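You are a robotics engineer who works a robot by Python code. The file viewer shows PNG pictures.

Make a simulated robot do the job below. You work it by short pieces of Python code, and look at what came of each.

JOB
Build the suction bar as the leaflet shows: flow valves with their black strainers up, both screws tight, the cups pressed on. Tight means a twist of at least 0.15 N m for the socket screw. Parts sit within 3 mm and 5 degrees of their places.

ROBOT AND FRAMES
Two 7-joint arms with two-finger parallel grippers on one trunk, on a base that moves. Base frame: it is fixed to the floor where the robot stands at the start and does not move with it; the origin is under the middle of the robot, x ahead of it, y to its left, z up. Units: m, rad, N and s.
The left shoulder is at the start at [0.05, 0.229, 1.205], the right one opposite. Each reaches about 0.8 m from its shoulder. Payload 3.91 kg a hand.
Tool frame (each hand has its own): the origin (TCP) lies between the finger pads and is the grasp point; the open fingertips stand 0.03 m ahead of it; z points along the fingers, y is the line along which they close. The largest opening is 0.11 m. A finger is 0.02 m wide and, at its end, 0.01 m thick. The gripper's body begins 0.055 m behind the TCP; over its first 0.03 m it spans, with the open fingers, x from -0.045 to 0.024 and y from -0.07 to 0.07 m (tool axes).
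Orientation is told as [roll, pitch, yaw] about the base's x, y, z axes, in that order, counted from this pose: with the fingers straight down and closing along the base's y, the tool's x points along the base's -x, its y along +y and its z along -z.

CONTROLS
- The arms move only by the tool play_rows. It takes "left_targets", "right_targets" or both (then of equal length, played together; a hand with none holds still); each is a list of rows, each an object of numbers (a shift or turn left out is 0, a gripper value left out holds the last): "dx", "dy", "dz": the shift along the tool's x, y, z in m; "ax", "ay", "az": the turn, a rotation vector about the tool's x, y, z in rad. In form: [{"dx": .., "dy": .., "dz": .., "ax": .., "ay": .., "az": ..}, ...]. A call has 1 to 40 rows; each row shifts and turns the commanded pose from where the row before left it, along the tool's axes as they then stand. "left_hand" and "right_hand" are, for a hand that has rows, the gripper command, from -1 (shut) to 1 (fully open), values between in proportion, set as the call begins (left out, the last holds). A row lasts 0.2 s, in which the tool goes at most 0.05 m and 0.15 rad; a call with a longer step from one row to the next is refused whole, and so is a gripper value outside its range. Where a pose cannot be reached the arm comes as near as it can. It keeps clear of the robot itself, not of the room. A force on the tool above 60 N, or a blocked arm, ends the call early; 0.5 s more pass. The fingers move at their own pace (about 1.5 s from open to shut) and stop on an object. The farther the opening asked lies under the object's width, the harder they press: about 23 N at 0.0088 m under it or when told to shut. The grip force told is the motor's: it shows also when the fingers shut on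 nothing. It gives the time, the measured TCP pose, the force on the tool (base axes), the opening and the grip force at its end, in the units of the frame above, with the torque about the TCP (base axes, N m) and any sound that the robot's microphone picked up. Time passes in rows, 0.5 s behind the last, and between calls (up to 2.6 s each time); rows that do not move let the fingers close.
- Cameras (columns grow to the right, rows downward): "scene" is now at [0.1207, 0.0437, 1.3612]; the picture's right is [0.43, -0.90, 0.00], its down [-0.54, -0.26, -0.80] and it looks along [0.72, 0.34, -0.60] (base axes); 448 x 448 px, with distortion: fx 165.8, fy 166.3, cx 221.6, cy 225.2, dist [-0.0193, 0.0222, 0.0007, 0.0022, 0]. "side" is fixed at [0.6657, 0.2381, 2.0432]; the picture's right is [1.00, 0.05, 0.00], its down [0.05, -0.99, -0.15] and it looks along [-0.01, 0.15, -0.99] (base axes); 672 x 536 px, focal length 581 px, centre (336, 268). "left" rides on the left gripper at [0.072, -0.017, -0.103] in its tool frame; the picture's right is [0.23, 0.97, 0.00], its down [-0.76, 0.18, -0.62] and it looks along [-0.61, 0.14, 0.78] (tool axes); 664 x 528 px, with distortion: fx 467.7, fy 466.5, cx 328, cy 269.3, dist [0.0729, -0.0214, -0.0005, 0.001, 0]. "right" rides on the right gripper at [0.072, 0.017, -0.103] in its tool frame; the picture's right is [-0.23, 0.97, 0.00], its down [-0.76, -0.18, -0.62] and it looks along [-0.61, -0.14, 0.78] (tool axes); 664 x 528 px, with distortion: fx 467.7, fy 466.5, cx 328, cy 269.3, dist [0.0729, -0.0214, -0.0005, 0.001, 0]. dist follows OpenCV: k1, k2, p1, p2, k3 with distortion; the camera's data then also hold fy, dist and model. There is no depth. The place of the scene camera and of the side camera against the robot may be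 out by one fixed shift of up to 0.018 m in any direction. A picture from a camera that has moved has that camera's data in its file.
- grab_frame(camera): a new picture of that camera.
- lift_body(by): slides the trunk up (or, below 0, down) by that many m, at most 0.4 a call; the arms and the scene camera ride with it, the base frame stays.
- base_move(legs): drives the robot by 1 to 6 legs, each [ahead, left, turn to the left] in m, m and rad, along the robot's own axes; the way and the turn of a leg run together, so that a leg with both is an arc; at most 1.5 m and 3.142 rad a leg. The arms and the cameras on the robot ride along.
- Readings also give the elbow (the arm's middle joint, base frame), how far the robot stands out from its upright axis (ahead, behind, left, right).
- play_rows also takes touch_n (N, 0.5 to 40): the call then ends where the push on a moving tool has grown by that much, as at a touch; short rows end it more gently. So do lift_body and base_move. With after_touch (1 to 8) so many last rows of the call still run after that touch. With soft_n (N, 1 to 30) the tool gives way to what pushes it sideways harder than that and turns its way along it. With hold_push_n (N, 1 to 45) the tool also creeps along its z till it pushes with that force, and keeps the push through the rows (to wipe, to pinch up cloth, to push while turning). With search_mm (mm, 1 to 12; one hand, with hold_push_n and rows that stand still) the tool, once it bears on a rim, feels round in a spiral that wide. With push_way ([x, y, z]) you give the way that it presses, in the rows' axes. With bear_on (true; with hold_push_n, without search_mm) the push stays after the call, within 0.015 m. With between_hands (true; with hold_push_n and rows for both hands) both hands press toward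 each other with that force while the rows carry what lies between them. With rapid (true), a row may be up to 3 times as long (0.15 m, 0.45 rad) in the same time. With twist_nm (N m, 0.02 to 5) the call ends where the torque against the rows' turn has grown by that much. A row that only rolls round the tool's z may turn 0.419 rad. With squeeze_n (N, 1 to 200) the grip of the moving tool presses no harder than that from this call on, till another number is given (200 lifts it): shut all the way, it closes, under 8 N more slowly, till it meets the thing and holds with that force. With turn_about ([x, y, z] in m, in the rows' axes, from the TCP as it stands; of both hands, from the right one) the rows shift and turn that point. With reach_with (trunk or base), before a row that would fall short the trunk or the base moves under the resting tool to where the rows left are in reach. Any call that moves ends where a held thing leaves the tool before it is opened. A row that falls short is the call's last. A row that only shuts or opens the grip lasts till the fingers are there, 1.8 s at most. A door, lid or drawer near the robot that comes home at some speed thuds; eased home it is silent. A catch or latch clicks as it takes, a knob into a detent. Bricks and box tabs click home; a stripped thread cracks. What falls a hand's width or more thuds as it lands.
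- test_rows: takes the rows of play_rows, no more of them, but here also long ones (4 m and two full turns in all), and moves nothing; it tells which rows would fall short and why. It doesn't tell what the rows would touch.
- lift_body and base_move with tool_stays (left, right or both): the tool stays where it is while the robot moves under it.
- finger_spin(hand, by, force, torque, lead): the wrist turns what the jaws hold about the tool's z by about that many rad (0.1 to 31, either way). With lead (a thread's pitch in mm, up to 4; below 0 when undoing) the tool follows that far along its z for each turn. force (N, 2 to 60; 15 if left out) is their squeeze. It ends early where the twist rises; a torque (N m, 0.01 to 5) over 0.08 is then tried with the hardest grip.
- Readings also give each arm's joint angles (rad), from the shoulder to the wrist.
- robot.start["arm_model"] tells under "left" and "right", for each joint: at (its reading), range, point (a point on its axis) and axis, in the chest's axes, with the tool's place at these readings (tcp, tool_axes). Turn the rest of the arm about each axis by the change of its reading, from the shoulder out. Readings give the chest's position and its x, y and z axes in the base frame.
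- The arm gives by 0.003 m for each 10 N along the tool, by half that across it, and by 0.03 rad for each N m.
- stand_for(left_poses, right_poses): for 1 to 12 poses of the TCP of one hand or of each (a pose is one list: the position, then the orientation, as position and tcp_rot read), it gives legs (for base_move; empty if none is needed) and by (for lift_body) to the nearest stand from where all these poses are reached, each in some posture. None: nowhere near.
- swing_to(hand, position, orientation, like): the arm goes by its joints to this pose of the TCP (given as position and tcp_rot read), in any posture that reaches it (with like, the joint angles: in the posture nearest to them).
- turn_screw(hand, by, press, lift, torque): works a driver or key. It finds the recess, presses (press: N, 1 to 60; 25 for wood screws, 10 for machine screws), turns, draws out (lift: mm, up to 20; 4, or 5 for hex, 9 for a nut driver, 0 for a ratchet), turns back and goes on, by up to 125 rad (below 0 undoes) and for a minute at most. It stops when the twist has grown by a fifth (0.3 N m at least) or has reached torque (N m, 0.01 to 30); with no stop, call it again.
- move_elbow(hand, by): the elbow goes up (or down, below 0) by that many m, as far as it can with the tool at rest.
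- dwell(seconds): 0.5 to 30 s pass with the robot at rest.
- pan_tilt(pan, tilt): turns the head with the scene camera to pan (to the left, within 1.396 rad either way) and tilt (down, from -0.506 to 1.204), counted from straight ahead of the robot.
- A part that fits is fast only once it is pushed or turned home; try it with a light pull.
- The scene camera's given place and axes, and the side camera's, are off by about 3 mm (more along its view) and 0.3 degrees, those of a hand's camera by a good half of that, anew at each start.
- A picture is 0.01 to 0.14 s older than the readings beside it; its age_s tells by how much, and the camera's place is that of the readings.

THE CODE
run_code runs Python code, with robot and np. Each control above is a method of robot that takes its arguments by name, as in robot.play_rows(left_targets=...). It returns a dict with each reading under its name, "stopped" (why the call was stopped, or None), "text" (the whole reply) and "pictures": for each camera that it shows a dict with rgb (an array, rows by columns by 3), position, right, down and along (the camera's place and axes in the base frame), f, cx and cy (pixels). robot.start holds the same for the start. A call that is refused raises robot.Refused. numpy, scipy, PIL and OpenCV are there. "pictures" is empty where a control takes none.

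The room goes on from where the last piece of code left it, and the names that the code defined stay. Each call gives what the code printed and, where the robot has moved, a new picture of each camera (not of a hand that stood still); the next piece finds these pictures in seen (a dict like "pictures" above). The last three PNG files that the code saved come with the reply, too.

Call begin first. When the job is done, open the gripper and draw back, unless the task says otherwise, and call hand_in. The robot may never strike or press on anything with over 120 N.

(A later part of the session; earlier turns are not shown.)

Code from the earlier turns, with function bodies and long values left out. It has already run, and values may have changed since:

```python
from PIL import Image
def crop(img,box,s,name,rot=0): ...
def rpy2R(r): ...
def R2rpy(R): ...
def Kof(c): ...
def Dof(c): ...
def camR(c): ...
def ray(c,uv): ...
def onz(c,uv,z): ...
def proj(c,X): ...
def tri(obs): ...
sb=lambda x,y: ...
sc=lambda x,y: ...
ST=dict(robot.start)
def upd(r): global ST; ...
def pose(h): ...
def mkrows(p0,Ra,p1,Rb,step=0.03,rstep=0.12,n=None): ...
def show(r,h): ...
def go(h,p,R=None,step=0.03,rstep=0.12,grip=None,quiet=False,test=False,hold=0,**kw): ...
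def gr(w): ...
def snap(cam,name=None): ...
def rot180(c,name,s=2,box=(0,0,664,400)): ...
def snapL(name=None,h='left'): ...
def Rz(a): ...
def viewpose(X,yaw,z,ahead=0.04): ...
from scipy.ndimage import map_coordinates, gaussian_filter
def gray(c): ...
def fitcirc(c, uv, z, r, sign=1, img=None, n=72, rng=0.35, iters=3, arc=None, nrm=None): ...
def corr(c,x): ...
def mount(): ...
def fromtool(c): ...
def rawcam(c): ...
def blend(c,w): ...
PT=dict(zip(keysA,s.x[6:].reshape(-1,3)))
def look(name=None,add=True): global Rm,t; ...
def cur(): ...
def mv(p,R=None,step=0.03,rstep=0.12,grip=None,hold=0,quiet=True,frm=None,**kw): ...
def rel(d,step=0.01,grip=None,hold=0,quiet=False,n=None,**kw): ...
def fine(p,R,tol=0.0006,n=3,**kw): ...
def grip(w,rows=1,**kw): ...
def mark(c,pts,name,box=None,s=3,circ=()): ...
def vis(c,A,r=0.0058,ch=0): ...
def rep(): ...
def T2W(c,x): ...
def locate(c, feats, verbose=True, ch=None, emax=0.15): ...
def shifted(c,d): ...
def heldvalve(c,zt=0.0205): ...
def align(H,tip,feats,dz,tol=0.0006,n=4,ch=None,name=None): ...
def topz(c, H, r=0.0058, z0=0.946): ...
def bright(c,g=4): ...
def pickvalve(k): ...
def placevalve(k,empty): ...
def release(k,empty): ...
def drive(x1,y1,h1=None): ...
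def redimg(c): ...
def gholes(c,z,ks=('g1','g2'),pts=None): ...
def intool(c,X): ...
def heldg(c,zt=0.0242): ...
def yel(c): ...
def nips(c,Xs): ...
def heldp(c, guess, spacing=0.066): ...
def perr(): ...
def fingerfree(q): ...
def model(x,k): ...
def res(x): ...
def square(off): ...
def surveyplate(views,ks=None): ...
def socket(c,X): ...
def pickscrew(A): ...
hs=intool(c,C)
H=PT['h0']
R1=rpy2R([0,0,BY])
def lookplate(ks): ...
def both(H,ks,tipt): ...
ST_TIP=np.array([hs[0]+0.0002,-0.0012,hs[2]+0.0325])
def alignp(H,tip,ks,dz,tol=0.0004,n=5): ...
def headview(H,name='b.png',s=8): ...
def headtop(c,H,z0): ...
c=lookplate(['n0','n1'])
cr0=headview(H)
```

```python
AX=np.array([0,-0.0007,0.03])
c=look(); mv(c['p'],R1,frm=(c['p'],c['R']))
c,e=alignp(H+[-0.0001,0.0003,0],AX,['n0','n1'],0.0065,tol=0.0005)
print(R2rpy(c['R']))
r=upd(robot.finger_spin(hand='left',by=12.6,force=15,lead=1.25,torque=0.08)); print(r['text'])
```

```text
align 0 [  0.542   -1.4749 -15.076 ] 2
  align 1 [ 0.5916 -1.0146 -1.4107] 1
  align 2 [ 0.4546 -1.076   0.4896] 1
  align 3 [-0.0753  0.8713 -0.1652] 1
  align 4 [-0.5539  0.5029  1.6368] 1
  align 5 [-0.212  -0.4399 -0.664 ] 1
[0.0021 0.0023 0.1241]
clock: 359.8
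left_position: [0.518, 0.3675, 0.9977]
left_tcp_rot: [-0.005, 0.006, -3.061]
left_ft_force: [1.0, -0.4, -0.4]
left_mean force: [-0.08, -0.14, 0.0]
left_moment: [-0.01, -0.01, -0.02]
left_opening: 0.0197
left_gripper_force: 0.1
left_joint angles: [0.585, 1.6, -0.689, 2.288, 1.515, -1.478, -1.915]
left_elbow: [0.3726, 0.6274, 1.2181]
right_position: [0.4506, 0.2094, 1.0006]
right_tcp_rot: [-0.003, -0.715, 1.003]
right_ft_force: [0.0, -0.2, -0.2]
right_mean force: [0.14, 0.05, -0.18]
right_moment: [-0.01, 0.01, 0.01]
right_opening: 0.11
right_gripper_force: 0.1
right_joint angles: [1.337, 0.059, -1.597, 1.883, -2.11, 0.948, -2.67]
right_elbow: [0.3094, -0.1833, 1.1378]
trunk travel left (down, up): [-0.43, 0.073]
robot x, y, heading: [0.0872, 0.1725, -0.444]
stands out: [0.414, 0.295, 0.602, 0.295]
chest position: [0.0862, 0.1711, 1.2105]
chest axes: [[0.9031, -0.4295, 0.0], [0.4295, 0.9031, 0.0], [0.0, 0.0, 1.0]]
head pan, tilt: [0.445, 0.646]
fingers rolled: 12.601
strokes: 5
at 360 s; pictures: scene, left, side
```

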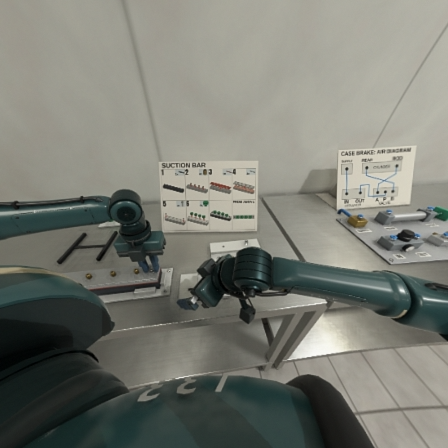

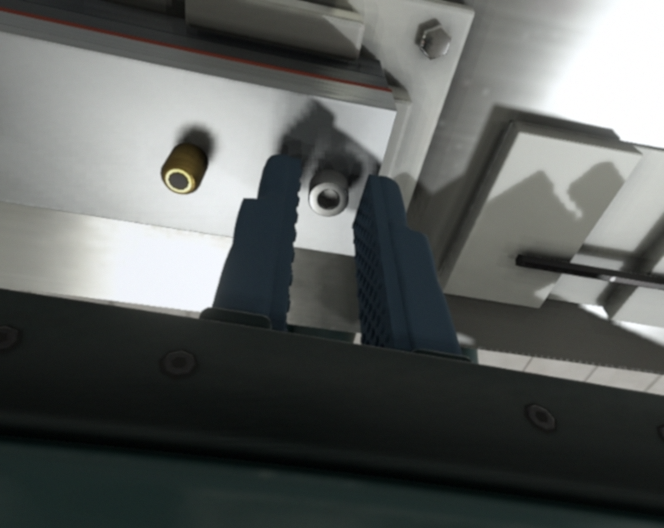

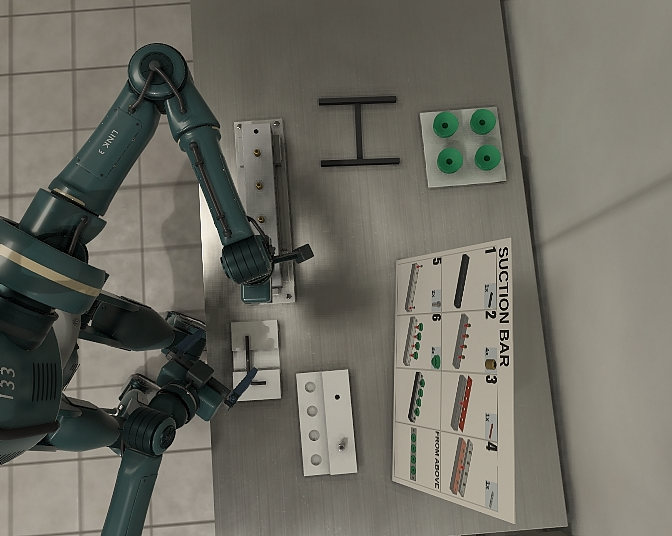

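```python
c=look(); print(c['p'])
rel([0,0,0.018],step=0.005,grip=gr(0.024))
cr1=headview(H)
c=lookplate(['n0','n1']); print(headtop(c,H,0.972),c['p'])
q=proj(cr0,H).astype(int); box=(q[0]-30,q[1]-15,q[0]+30,q[1]+35)
ims=[np.array(Image.fromarray(x['rgb']).crop(box).resize((600,500),Image.BICUBIC).rotate(180)) for x in (cr0,cr1)]
Image.fromarray(np.hstack(ims)).save('b.png')
```

```text
[0.5179 0.3667 0.9964]
left p [0.5186 0.3666 1.0148] rot [-0.005  0.006 -3.063] F [0.5, 0.0, -0.2] M [0.01, 0.02, 0.02] open 0.0238 gf 0.0 stop: None
(array([0.5181, 0.3668, 0.9709]), np.float64(0.0036117135312629016), np.float64(0.05651981945813751)) [0.5181 0.3657 1.0149]
at 361 s; pictures: scene, left, side, b.png
```

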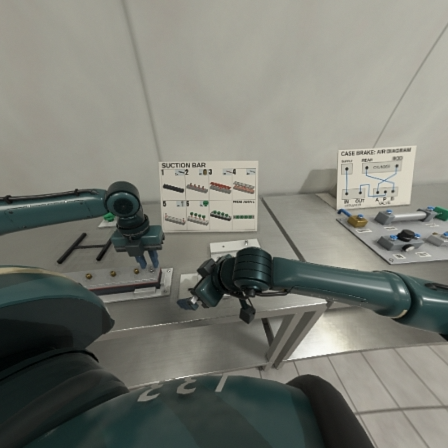

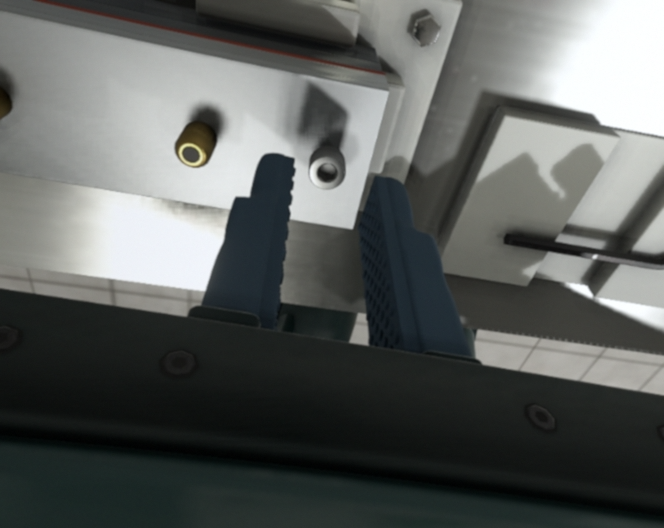

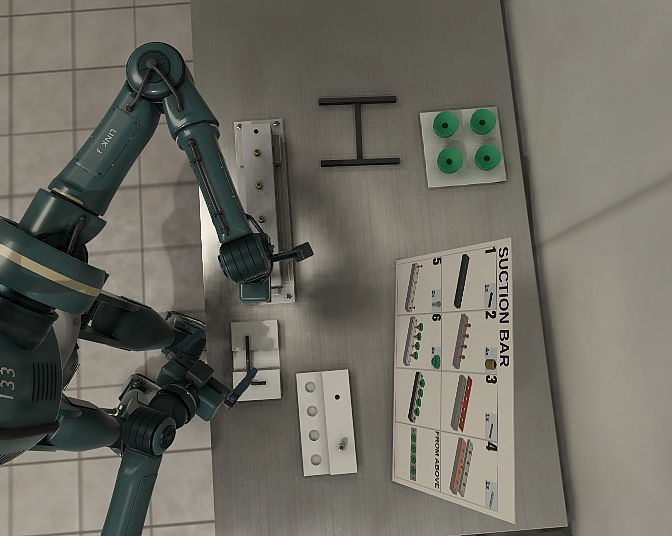

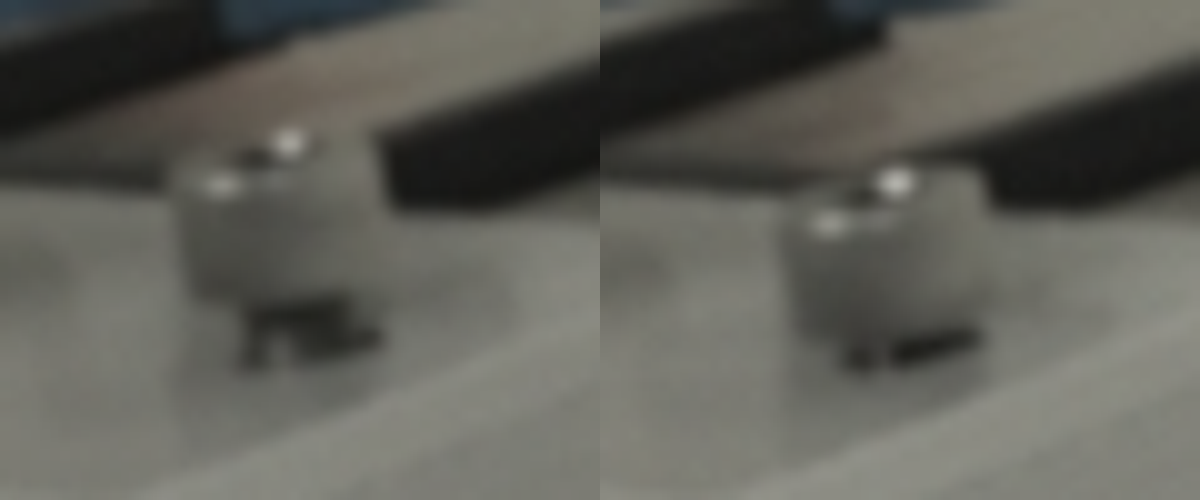

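```python
rel([0,0,0.02],quiet=True)
def unwind(target_j7=1.0):
    j=ST['left_joint angles'][6]; a=target_j7-j
    n=int(np.ceil(abs(a)/0.25)); r=upd(robot.play_rows(left_targets=[{'az':float(-a/n)}]*n)); print('j7',r['left_joint angles'][6],r['left_tcp_rot'],r['stopped'])
unwind(1.25)
go('right',[0.36,0.05,1.02],[0,-0.72,0.6],quiet=True)
A=PT['b1']
mv([0.60,0.22,1.03],R1,grip=gr(0.03))
mv([A[0],A[1],1.0],R1)
mv([A[0],A[1],0.985],R1,step=0.01)
c=look(); C,r_,e_=socket(c,A); print(C,r_,e_)
mark(c,[A],'a.png',(270,100,390,220),s=8,circ=[(C,0.0033),(C-[0,0,0.001],0.0065),(C-[0,0,0.008],0.0065),(C-[0,0,0.0163],0.004)])
```

```text
j7 1.25 [0.002, 0.0, 0.114] None
[0.6754 0.0608 0.9382] 0.003339387341133205 0.11871045213097844
at 371 s; pictures: scene, right, left, side, a.png
```

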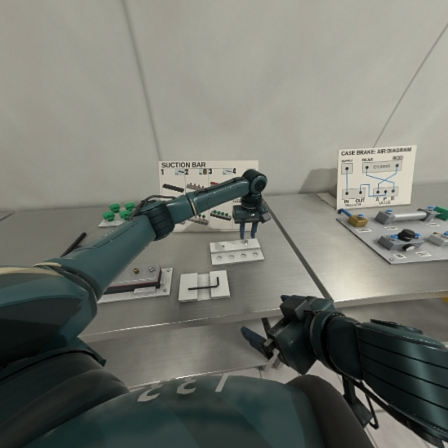

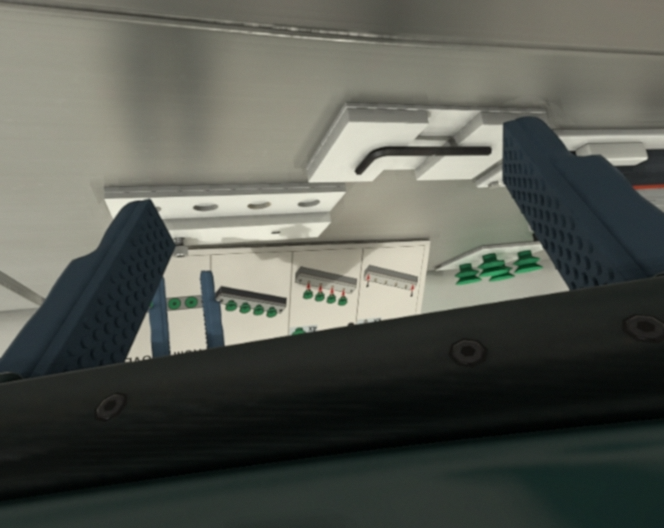

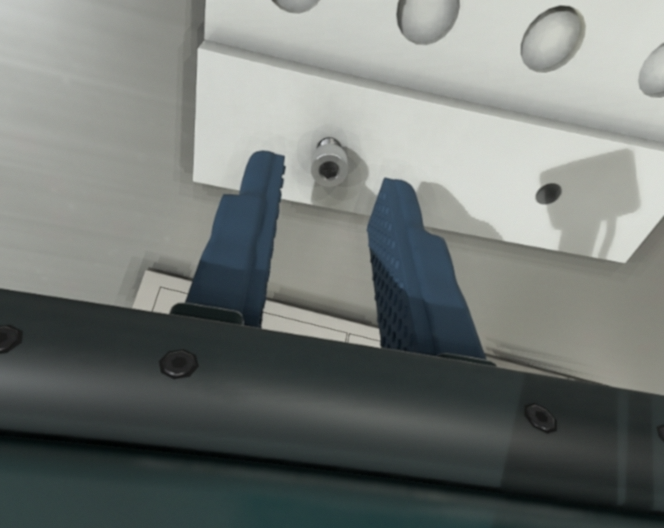

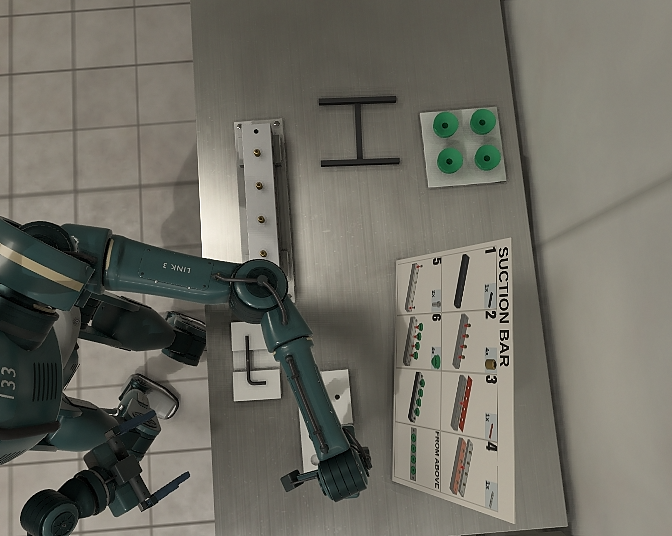

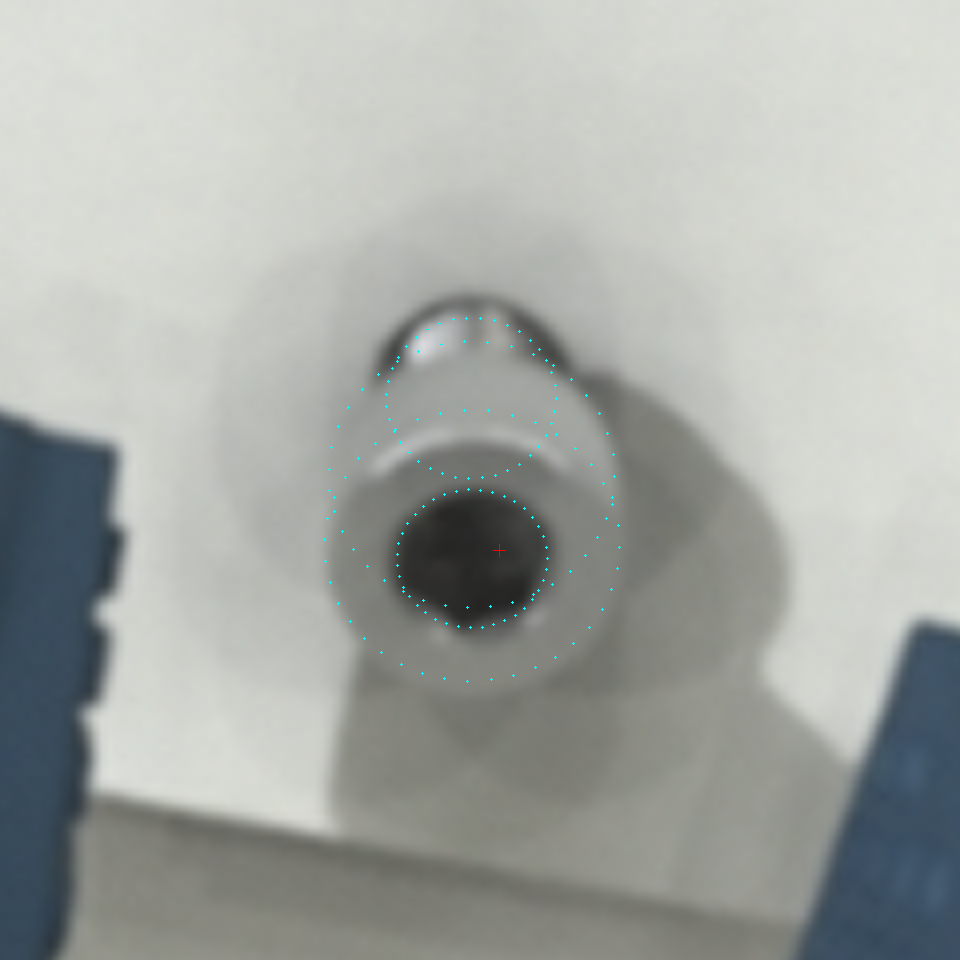

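```python
from scipy import ndimage as ndi
socket_old=socket
def socket(c,X):
    q=proj(c,X); g=gaussian_filter(gray(c),1.0); x0,y0=int(round(q[0])),int(round(q[1]))
    sub=gaussian_filter(g,2.5)[y0-8:y0+9,x0-7:x0+8]; j,i=np.unravel_index(np.argmin(sub),sub.shape)
    X2=onz(c,(x0-7+i,y0-8+j),X[2])
    C,r_,q,e=fitcirc(c,proj(c,X2),X[2],0.0033,n=36,rng=0.3,iters=3); return C,r_,e
hs=pickscrew(C)
c=look(); C,r_,e_=socket(c,T2W(c,hs)); print(intool(c,C)*1000,r_,e_); hs=intool(c,C)
mark(c,[C],'a.png',(270,120,390,240),s=8,circ=[(C,0.0033),(C-[0,0,0.008],0.0065),(C-[0,0,0.0325],0.004)])
```

```text
[ -0.0098   0.3754 -16.2012] 0.0033 0.137
   [ 0.2722  0.4972 -4.9116] 0.0033 0.11
left p [0.6761 0.0615 0.9595] rot [-0.003 -0.003  0.122] F [0.0, -0.7, 0.2] M [-0.02, -0.02, 0.0] open 0.0299 gf 0.0 stop: None
in tool [-0.5517 -0.2935 22.0101]
left p [0.676  0.0614 0.9595] rot [-0.003 -0.003  0.122] F [-0.3, -0.3, 0.3] M [0.0, -0.01, 0.01] open 0.012 gf 13.7 stop: None
left p [0.676  0.0614 0.9595] rot [-0.003 -0.003  0.122] F [-0.3, -0.1, -0.3] M [-0.01, 0.02, 0.0] open 0.012 gf 13.2 stop: None
in tool [-0.7525 -1.0036 22.0169]
left p [0.6743 0.0634 0.9954] rot [-0.003 -0.003  0.122] F [-0.1, 0.2, 0.0] M [0.03, 0.02, 0.01] open 0.012 gf 13.8 stop: None
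[-1.1763 -0.7808 22.0169] 0.0035721178276583295 0.06828656124265703
at 378 s; pictures: scene, left, side, a.png
```

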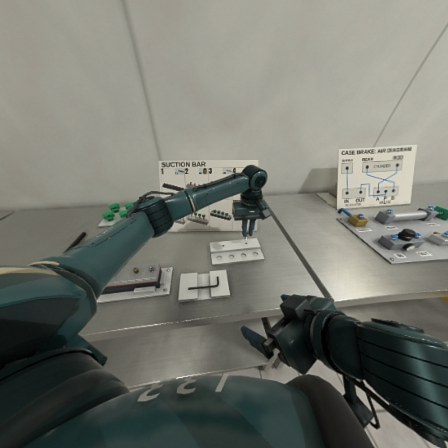

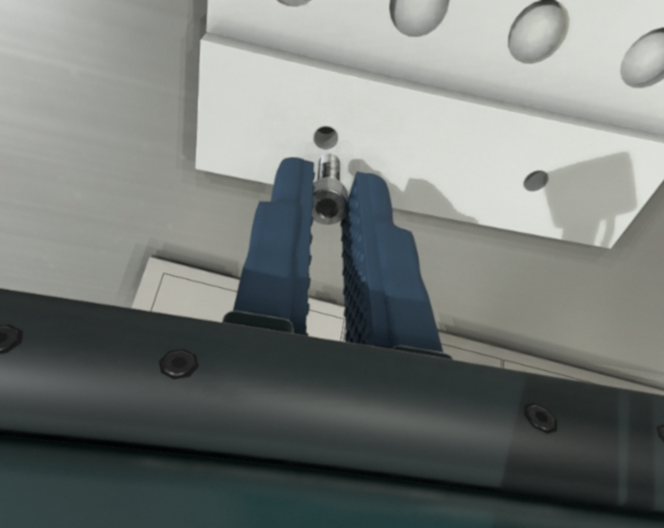

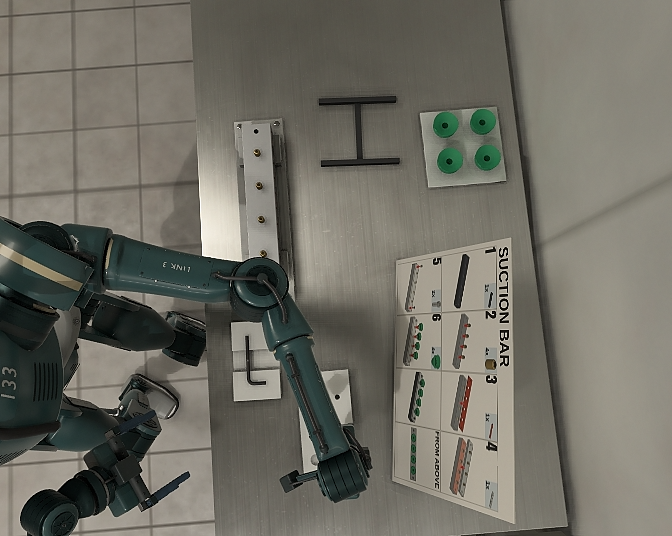

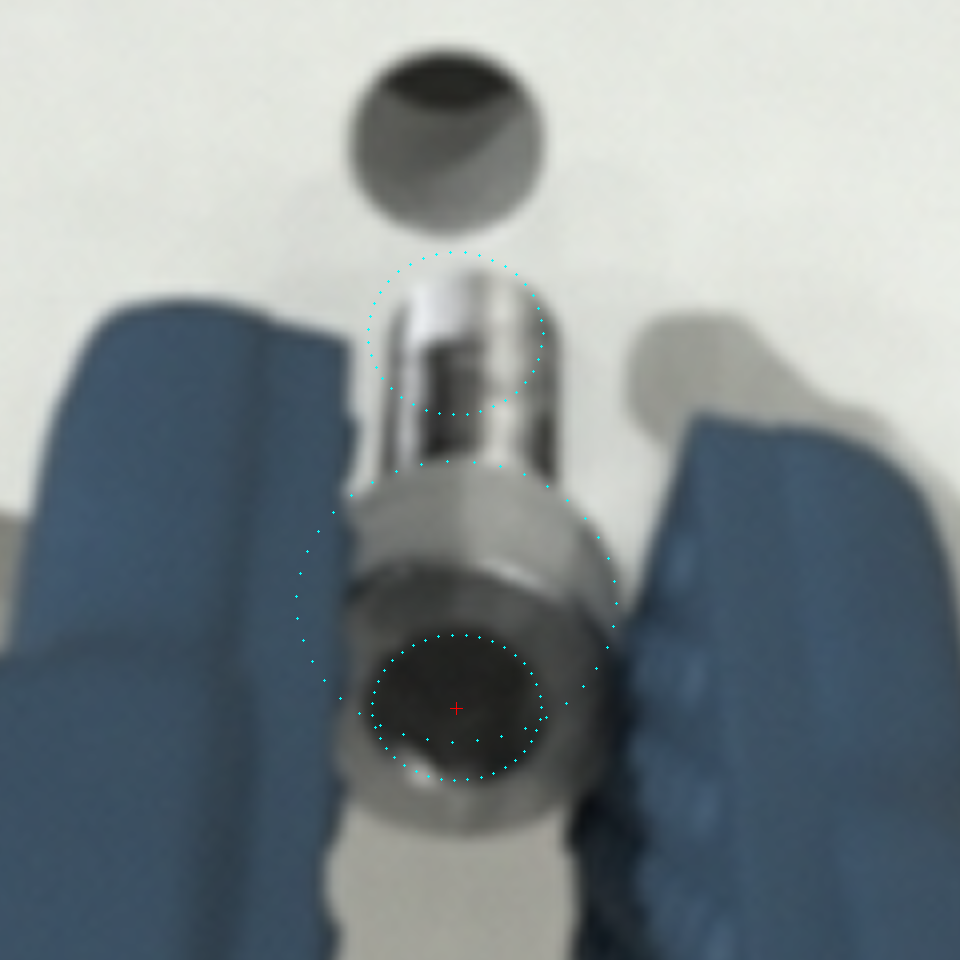

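```python
ST_TIP=np.array([hs[0]-0.0002,0.0000,hs[2]+0.0325])
rel([0,0,0.06],step=0.01,quiet=True)
H=PT['h0']
tg=H+[0,0,0.04]-R1@ST_TIP
mv(tg,R1,step=0.02)
mv(tg-[0,0,0.018],R1,step=0.005)
go('right',[0.475,0.235,1.02],[0,-0.7,1.0],hold=1)
c=lookplate(['n0','n1']); T=T2W(c,ST_TIP); print((T-H)*1000)
cr=snap('right'); q=proj(cr,H).astype(int); HT=H+[0,0,0.0101]
mark(cr,[HT,T,T+[0,0,0.02],PT['n0']],'b.png',(q[0]-50,q[1]-10,q[0]+70,q[1]+100),s=8,circ=[(HT,0.0065),(T,0.004),(T+[0,0,0.02],0.004),(PT['n0']-[0,0,0.003],0.006)]); Image.open('b.png').rotate(180).save('b.png')
```

```text
right p [0.4767 0.2342 1.0218] rot [ 0.006 -0.698  0.991] F [0.1, -0.2, 0.2] M [0.0, -0.03, 0.0] open 0.11 gf 0.1 stop: None
[ 0.0631 -0.6105 20.4643]
at 387 s; pictures: scene, right, left, side, b.png
```

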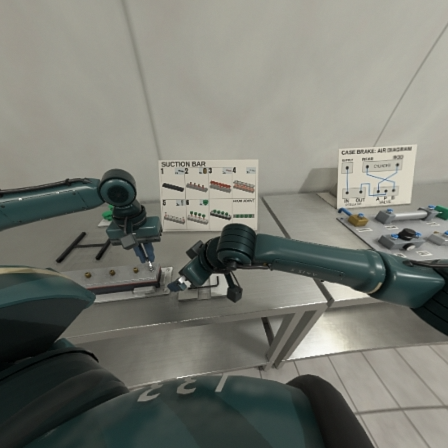

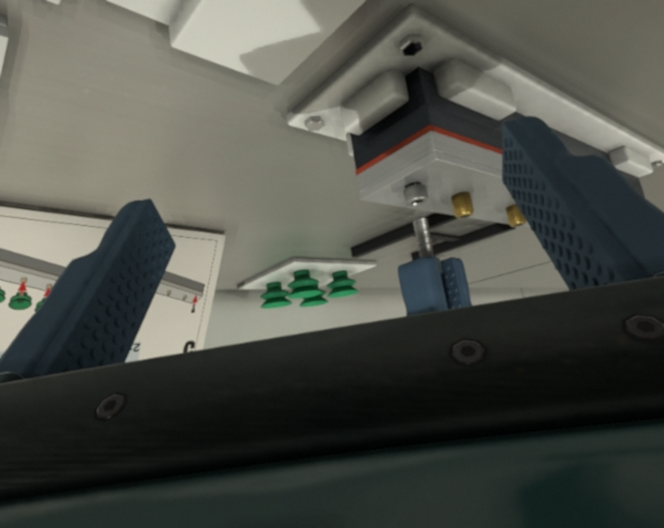

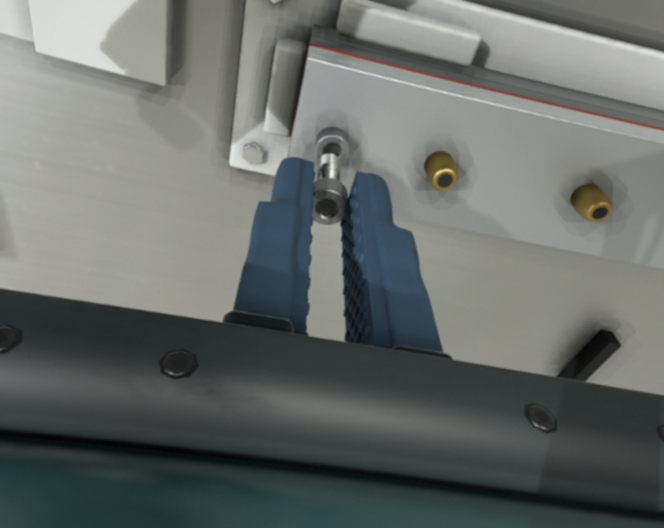

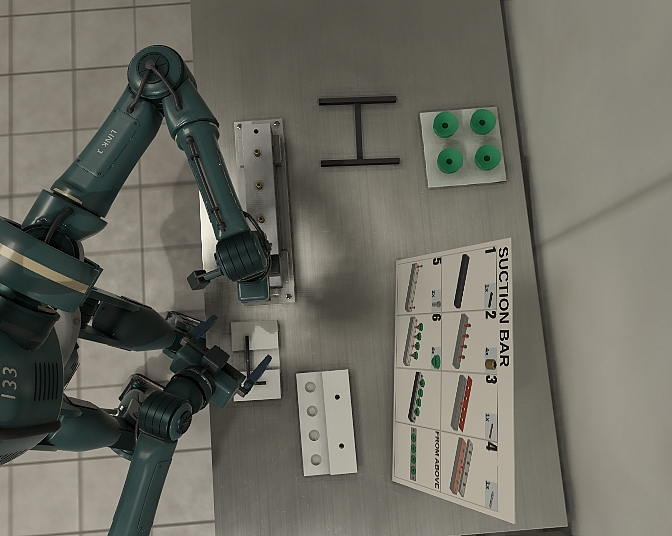

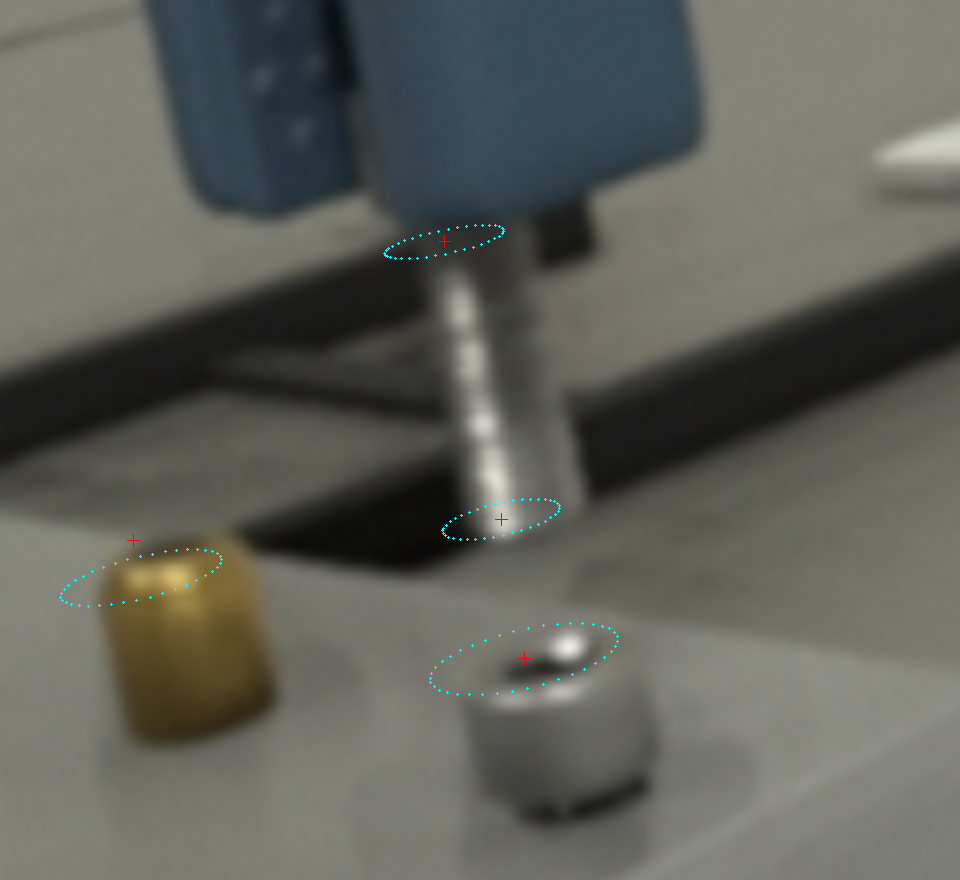

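```python
ST_TIP=np.array([hs[0]+0.0001,0.0000,hs[2]+0.032])
H=PT['h1']
rel([0,0,0.02],quiet=True)
tg=H+[0,0,0.04]-R1@ST_TIP
mv(tg,R1,step=0.02)
mv(tg-[0,0,0.025],R1,step=0.005)
c=lookplate(['n2','n3']); X=H; C,r_,q,e=fitcirc(c,proj(c,X),X[2],0.0046,n=36); print('hole vs nipples',(C-X)*1000,r_,e)
c,e=alignp(H,ST_TIP,['n2','n3'],0.003)
mark(c,[H],'a.png',(280,120,380,230),s=8,circ=[(H,0.0046)])
r=rel([0,0,-0.008],step=0.001,touch_n=3)
c=lookplate(['n2','n3']); print((T2W(c,ST_TIP)-H)*1000)
mark(c,[H],'b.png',(280,120,380,230),s=8,circ=[(H,0.0046)])
```

```text
hole vs nipples [ 0.0315 -0.1705  0.    ] 0.004530229663786742 0.06940004732451048
  align 0 [  0.8435  -1.5377 -13.3521] 1
  align 1 [ 0.4355 -0.5815  0.9243] 1
  align 2 [-0.343   0.5555  2.0278] 1
  align 3 [-1.2643 -0.3866 -0.4452] 1
  align 4 [ 0.1117 -0.4109 -0.0954] 1
  align 5 [ 0.1363 -0.3507  0.0125] 1
left p [0.4808 0.6551 1.0107] rot [-0.003 -0.002  0.127] F [-0.3, -0.1, -0.4] M [0.0, 0.02, 0.03] open 0.012 gf 13.4 stop: None
[-0.4789  0.8008 -4.0785]
at 398 s; pictures: scene, left, side, a.png, b.png
```

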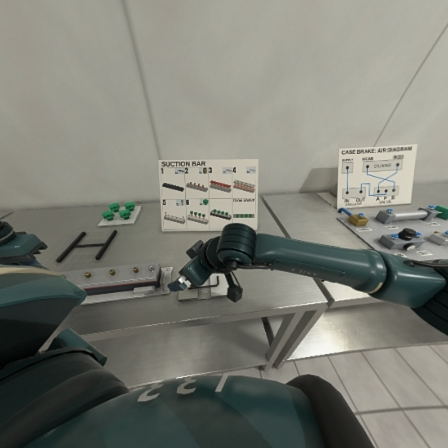

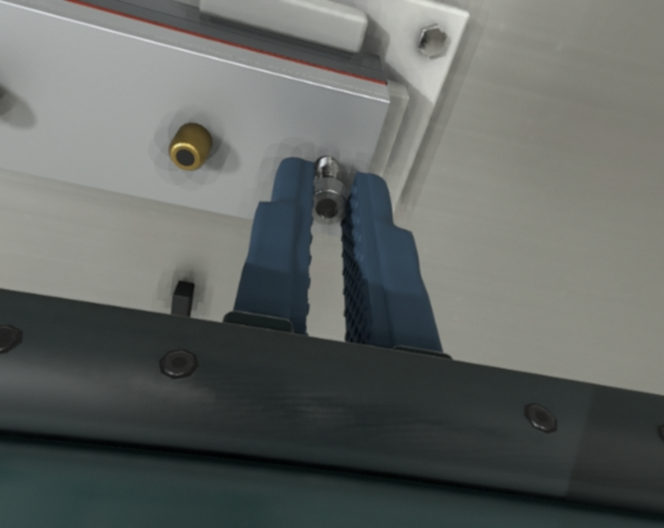

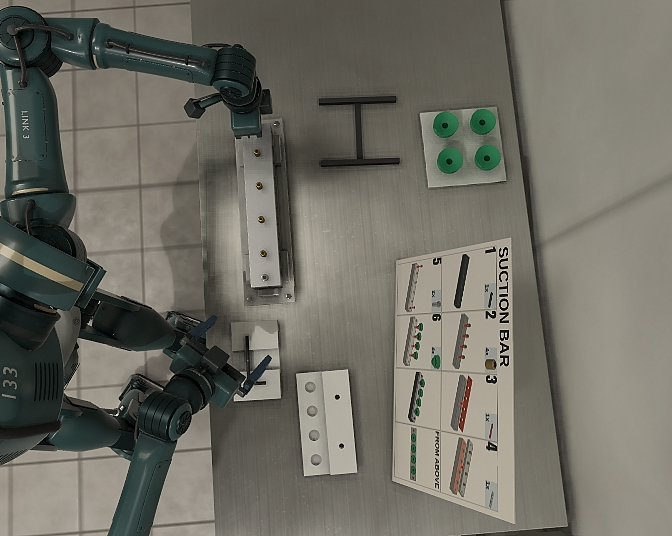

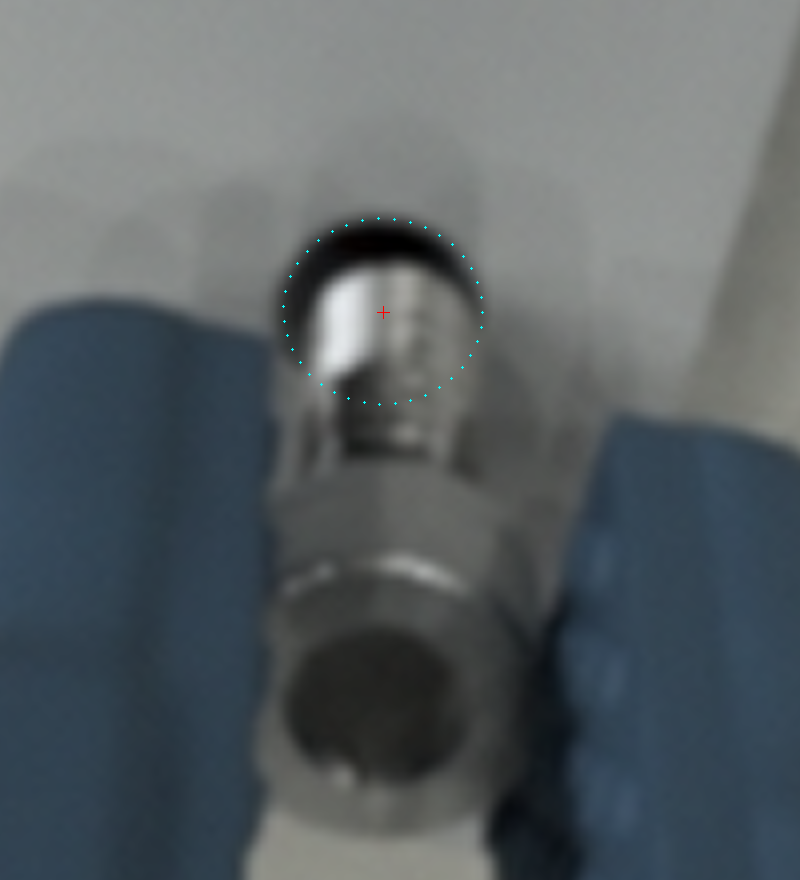

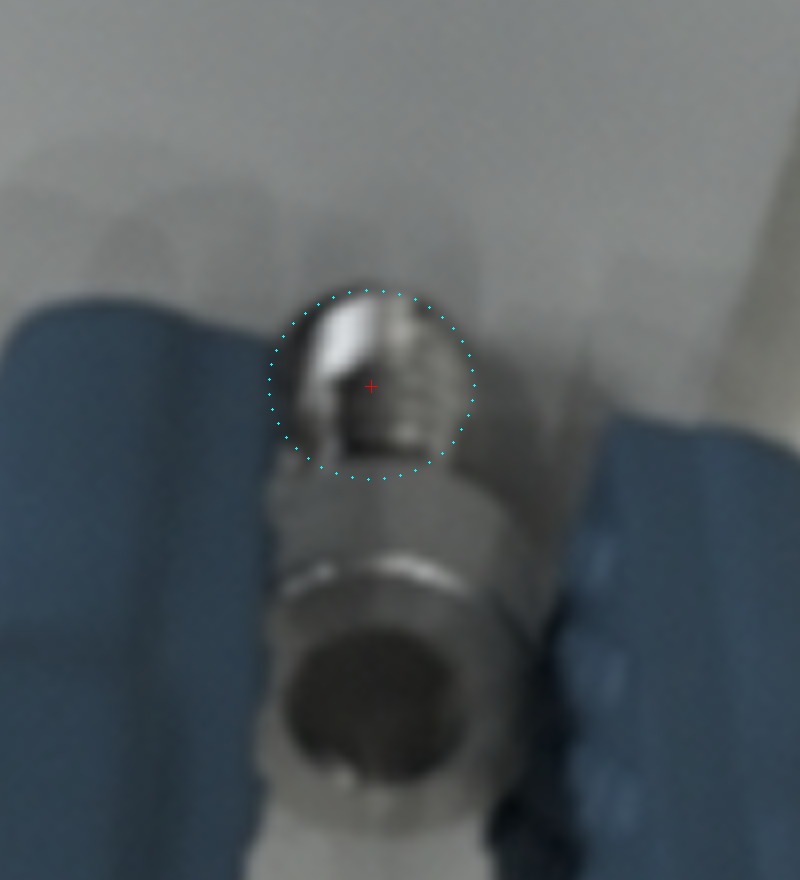

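```python
r=rel([0.0004,-0.0005,-0.018],step=0.001,touch_n=3)
c=lookplate(['n2','n3']); print((T2W(c,ST_TIP)-H)*1000)
print(intool(c,socket(c,T2W(c,hs))[0]))
```

```text
left p [0.4811 0.6536 0.9965] rot [-0.003 -0.002  0.127] F [0.1, 0.3, -0.4] M [0.0, -0.03, -0.01] open 0.0127 gf 14.8 stop: stopped in row 18 (left hand): the force on the tool changed by as much as was asked; the commanded pose now lies on the row's line, as far along as the tool got
[ -1.2288   0.0105 -18.4352]
[-0.0046 -0.0005  0.022 ]
at 402 s; pictures: scene, left, side
```

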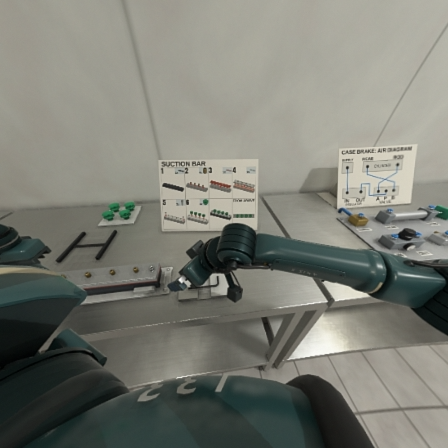

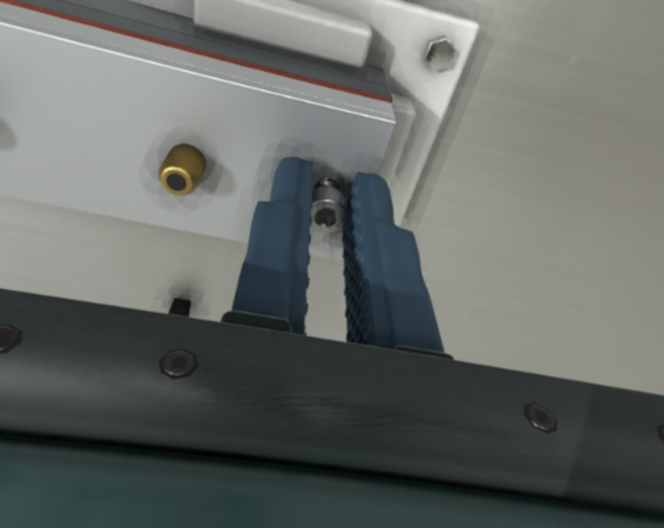

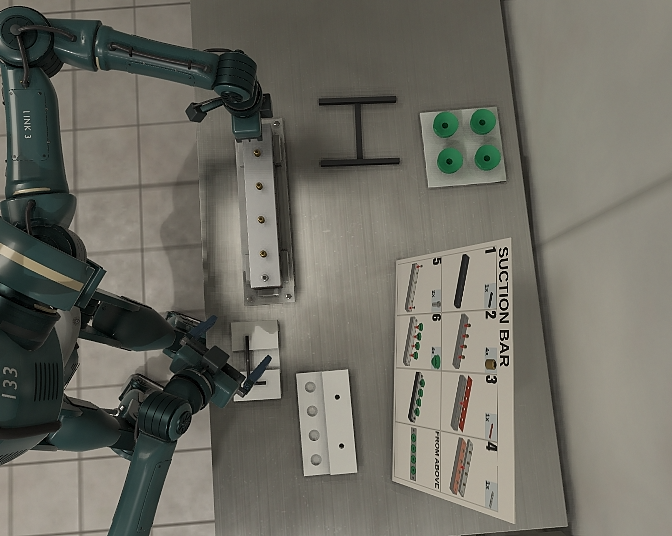

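```python
cr=snap('right'); q=proj(cr,H).astype(int); print(q)
c=look(); mark(c,[H],'a.png',(280,150,380,260),s=8,circ=[(H,0.0046)])
grip(0.026)
rel([0.001,0,0.02],step=0.005)
c=lookplate(['n2','n3']); print(headtop(c,H,0.975),c.get('d'))
mark(c,[H],'b.png',(280,120,380,230),s=8,circ=[(H,0.0046)])
```

```text
[615 225]
left p [0.4818 0.6532 0.996 ] rot [-0.002 -0.001  0.13 ] F [-0.5, -0.7, -0.1] M [0.01, 0.0, 0.02] open 0.0265 gf 0.1 stop: None
left p [0.4818 0.6528 1.0162] rot [-0.005 -0.001  0.126] F [0.9, 0.8, 0.0] M [0.0, -0.02, -0.02] open 0.0265 gf 0.0 stop: None
(array([0.4828, 0.6544, 0.973 ]), np.float64(0.003401978432201691), np.float64(0.06143457935631333)) [0.0007 0.0013 0.0002]
at 404 s; pictures: scene, left, side, a.png, b.png
```

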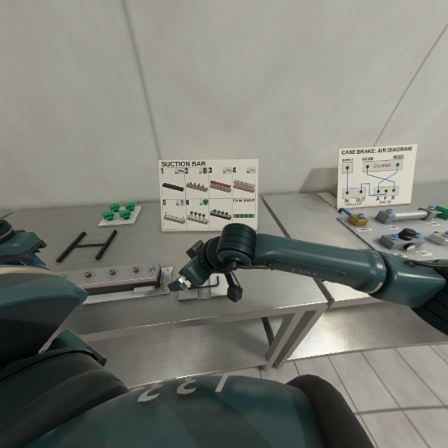

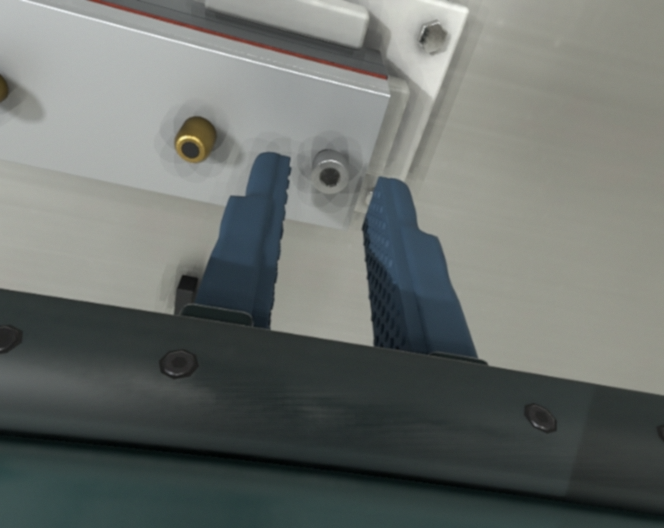

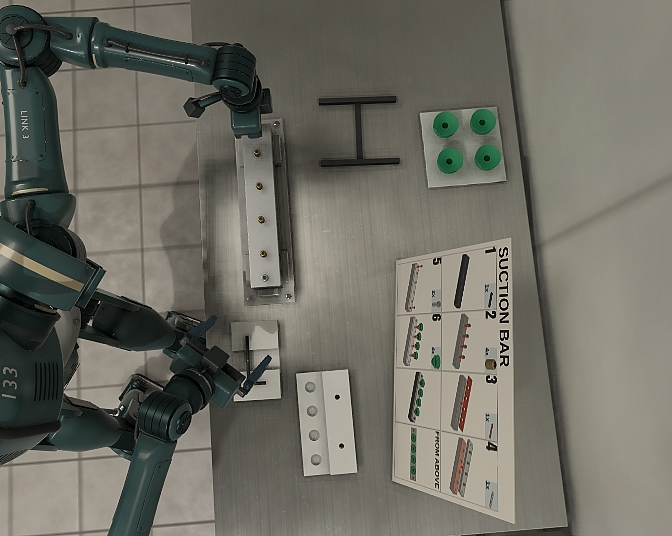

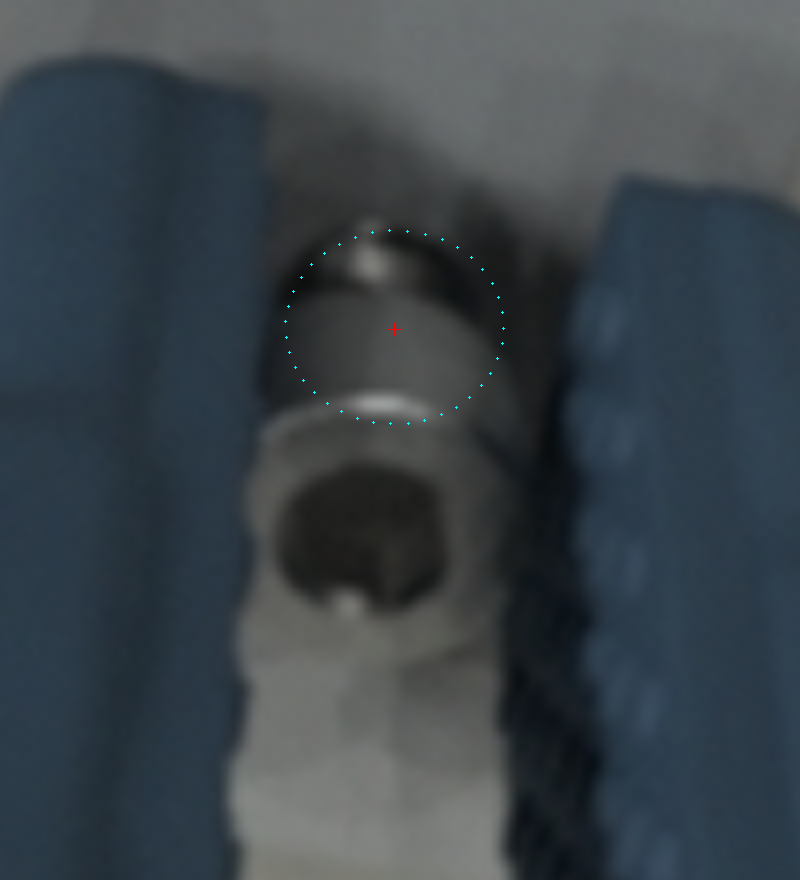

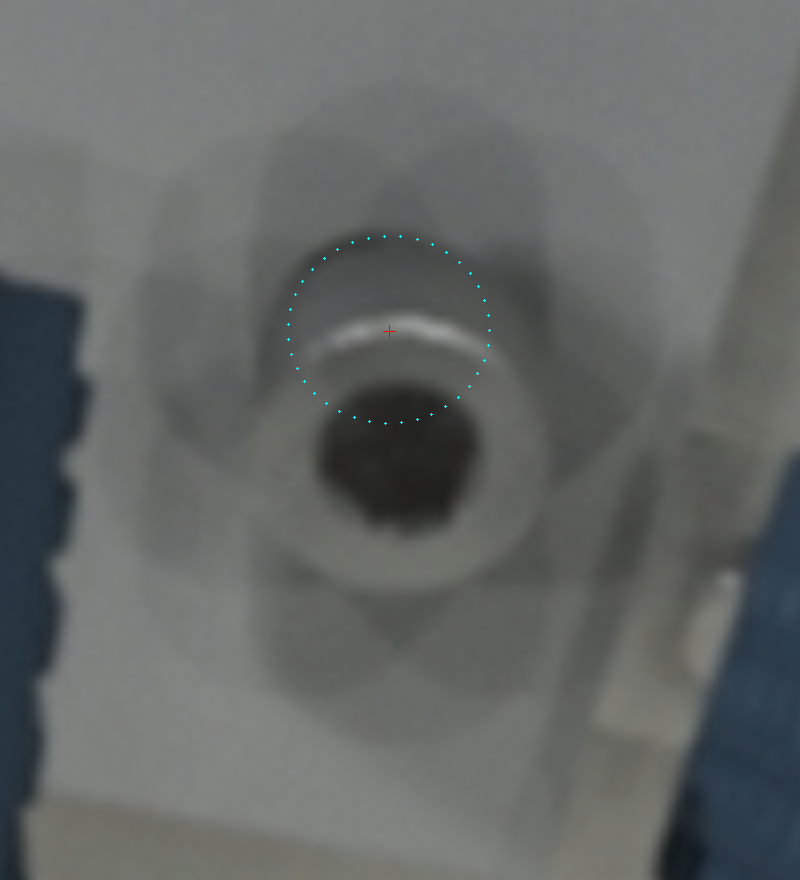

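```python
def spininfo(r):
    print([l for l in r['text'].split('\n') if not l.startswith(('left_','right_','chest','head','trunk','robot','stands'))], r['left_position'],r['left_moment'],r['left_joint angles'][6])
go('right',[0.40,0.12,1.05],[0,-0.6,0.8],quiet=True)
c=look(); mv(c['p'],R1,frm=(c['p'],c['R']),grip=gr(0.023))
c,e=alignp(H+[0,0.0002,0],AX,['n2','n3'],0.0062,tol=0.0005)
print(R2rpy(c['R']))
r=upd(robot.finger_spin(hand='left',by=12.6,force=15,lead=1.25,torque=0.08)); spininfo(r)
c=look(); print(c['p'])
rel([0,0,0.018],step=0.005,grip=gr(0.024))
c=lookplate(['n2','n3']); print(headtop(c,H,0.972),c['p'])
```

```text
align 0 [  1.5118   1.4816 -18.2378] 1
  align 1 [ 0.6749 -0.5374 -1.136 ] 1
  align 2 [-0.5999 -0.2193  0.48  ] 1
  align 3 [-0.633  -0.351   0.4688] 1
  align 4 [ 0.6074  0.5771 -0.0604] 1
  align 5 [ 0.6553  0.5768 -0.0011] 1
[-0.0036 -0.0016  0.1202]
['clock: 452.5', 'fingers rolled: 12.601', 'strokes: 6'] [0.4814, 0.6539, 0.9941] [0.04, -0.02, -0.02] 0.061
[0.481  0.6545 0.9939]
left p [0.4823 0.6539 1.014 ] rot [-0.011  0.     0.082] F [0.2, -0.2, 0.2] M [-0.02, 0.01, 0.0] open 0.0236 gf 0.1 stop: None
(array([0.4828, 0.6545, 0.9702]), np.float64(0.0033405874707408073), np.float64(0.11822722506430144)) [0.4827 0.6552 1.0132]
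at 454 s; pictures: scene, right, side
```

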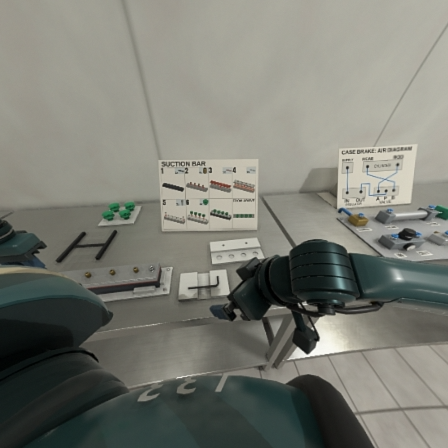

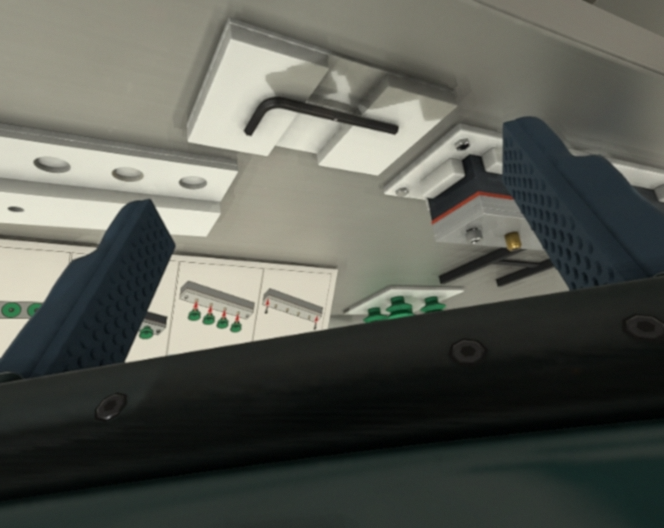

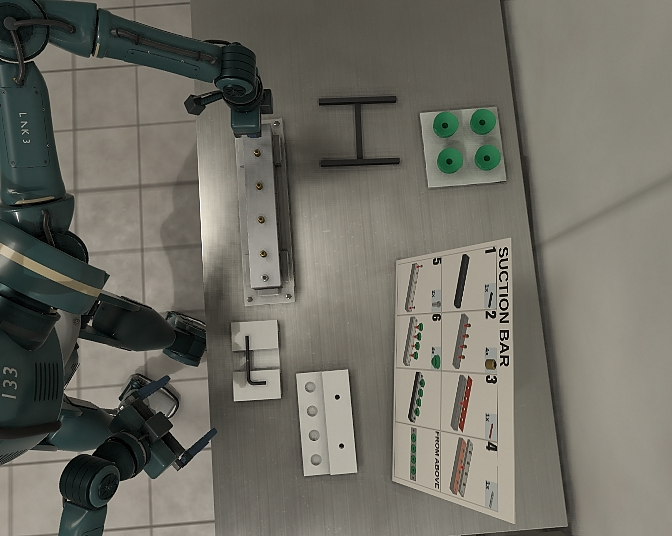

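```python
c=look(); mv(c['p'],R1,frm=(c['p'],c['R']),grip=gr(0.023))
c,e=alignp(H+[0,0.0002,0],AX,['n2','n3'],0.0036,tol=0.0006)
r=upd(robot.finger_spin(hand='left',by=16,force=15,lead=1.25,torque=0.25)); spininfo(r)
c=look(); print(c['p'])
```

```text
align 0 [  0.2273   0.0963 -18.5328] 1
  align 1 [-0.1474  0.0887 -0.4682] 1
['clock: 514.0', 'fingers rolled: 15.359', 'strokes: 8', 'stopped: it turns too hard, or the strokes slip, at about 0.11 N m'] [0.4818, 0.6542, 0.9927] [-0.01, 0.0, 0.0] 0.229
[0.4818 0.6543 0.9919]
at 514 s; pictures: scene, left, side
```

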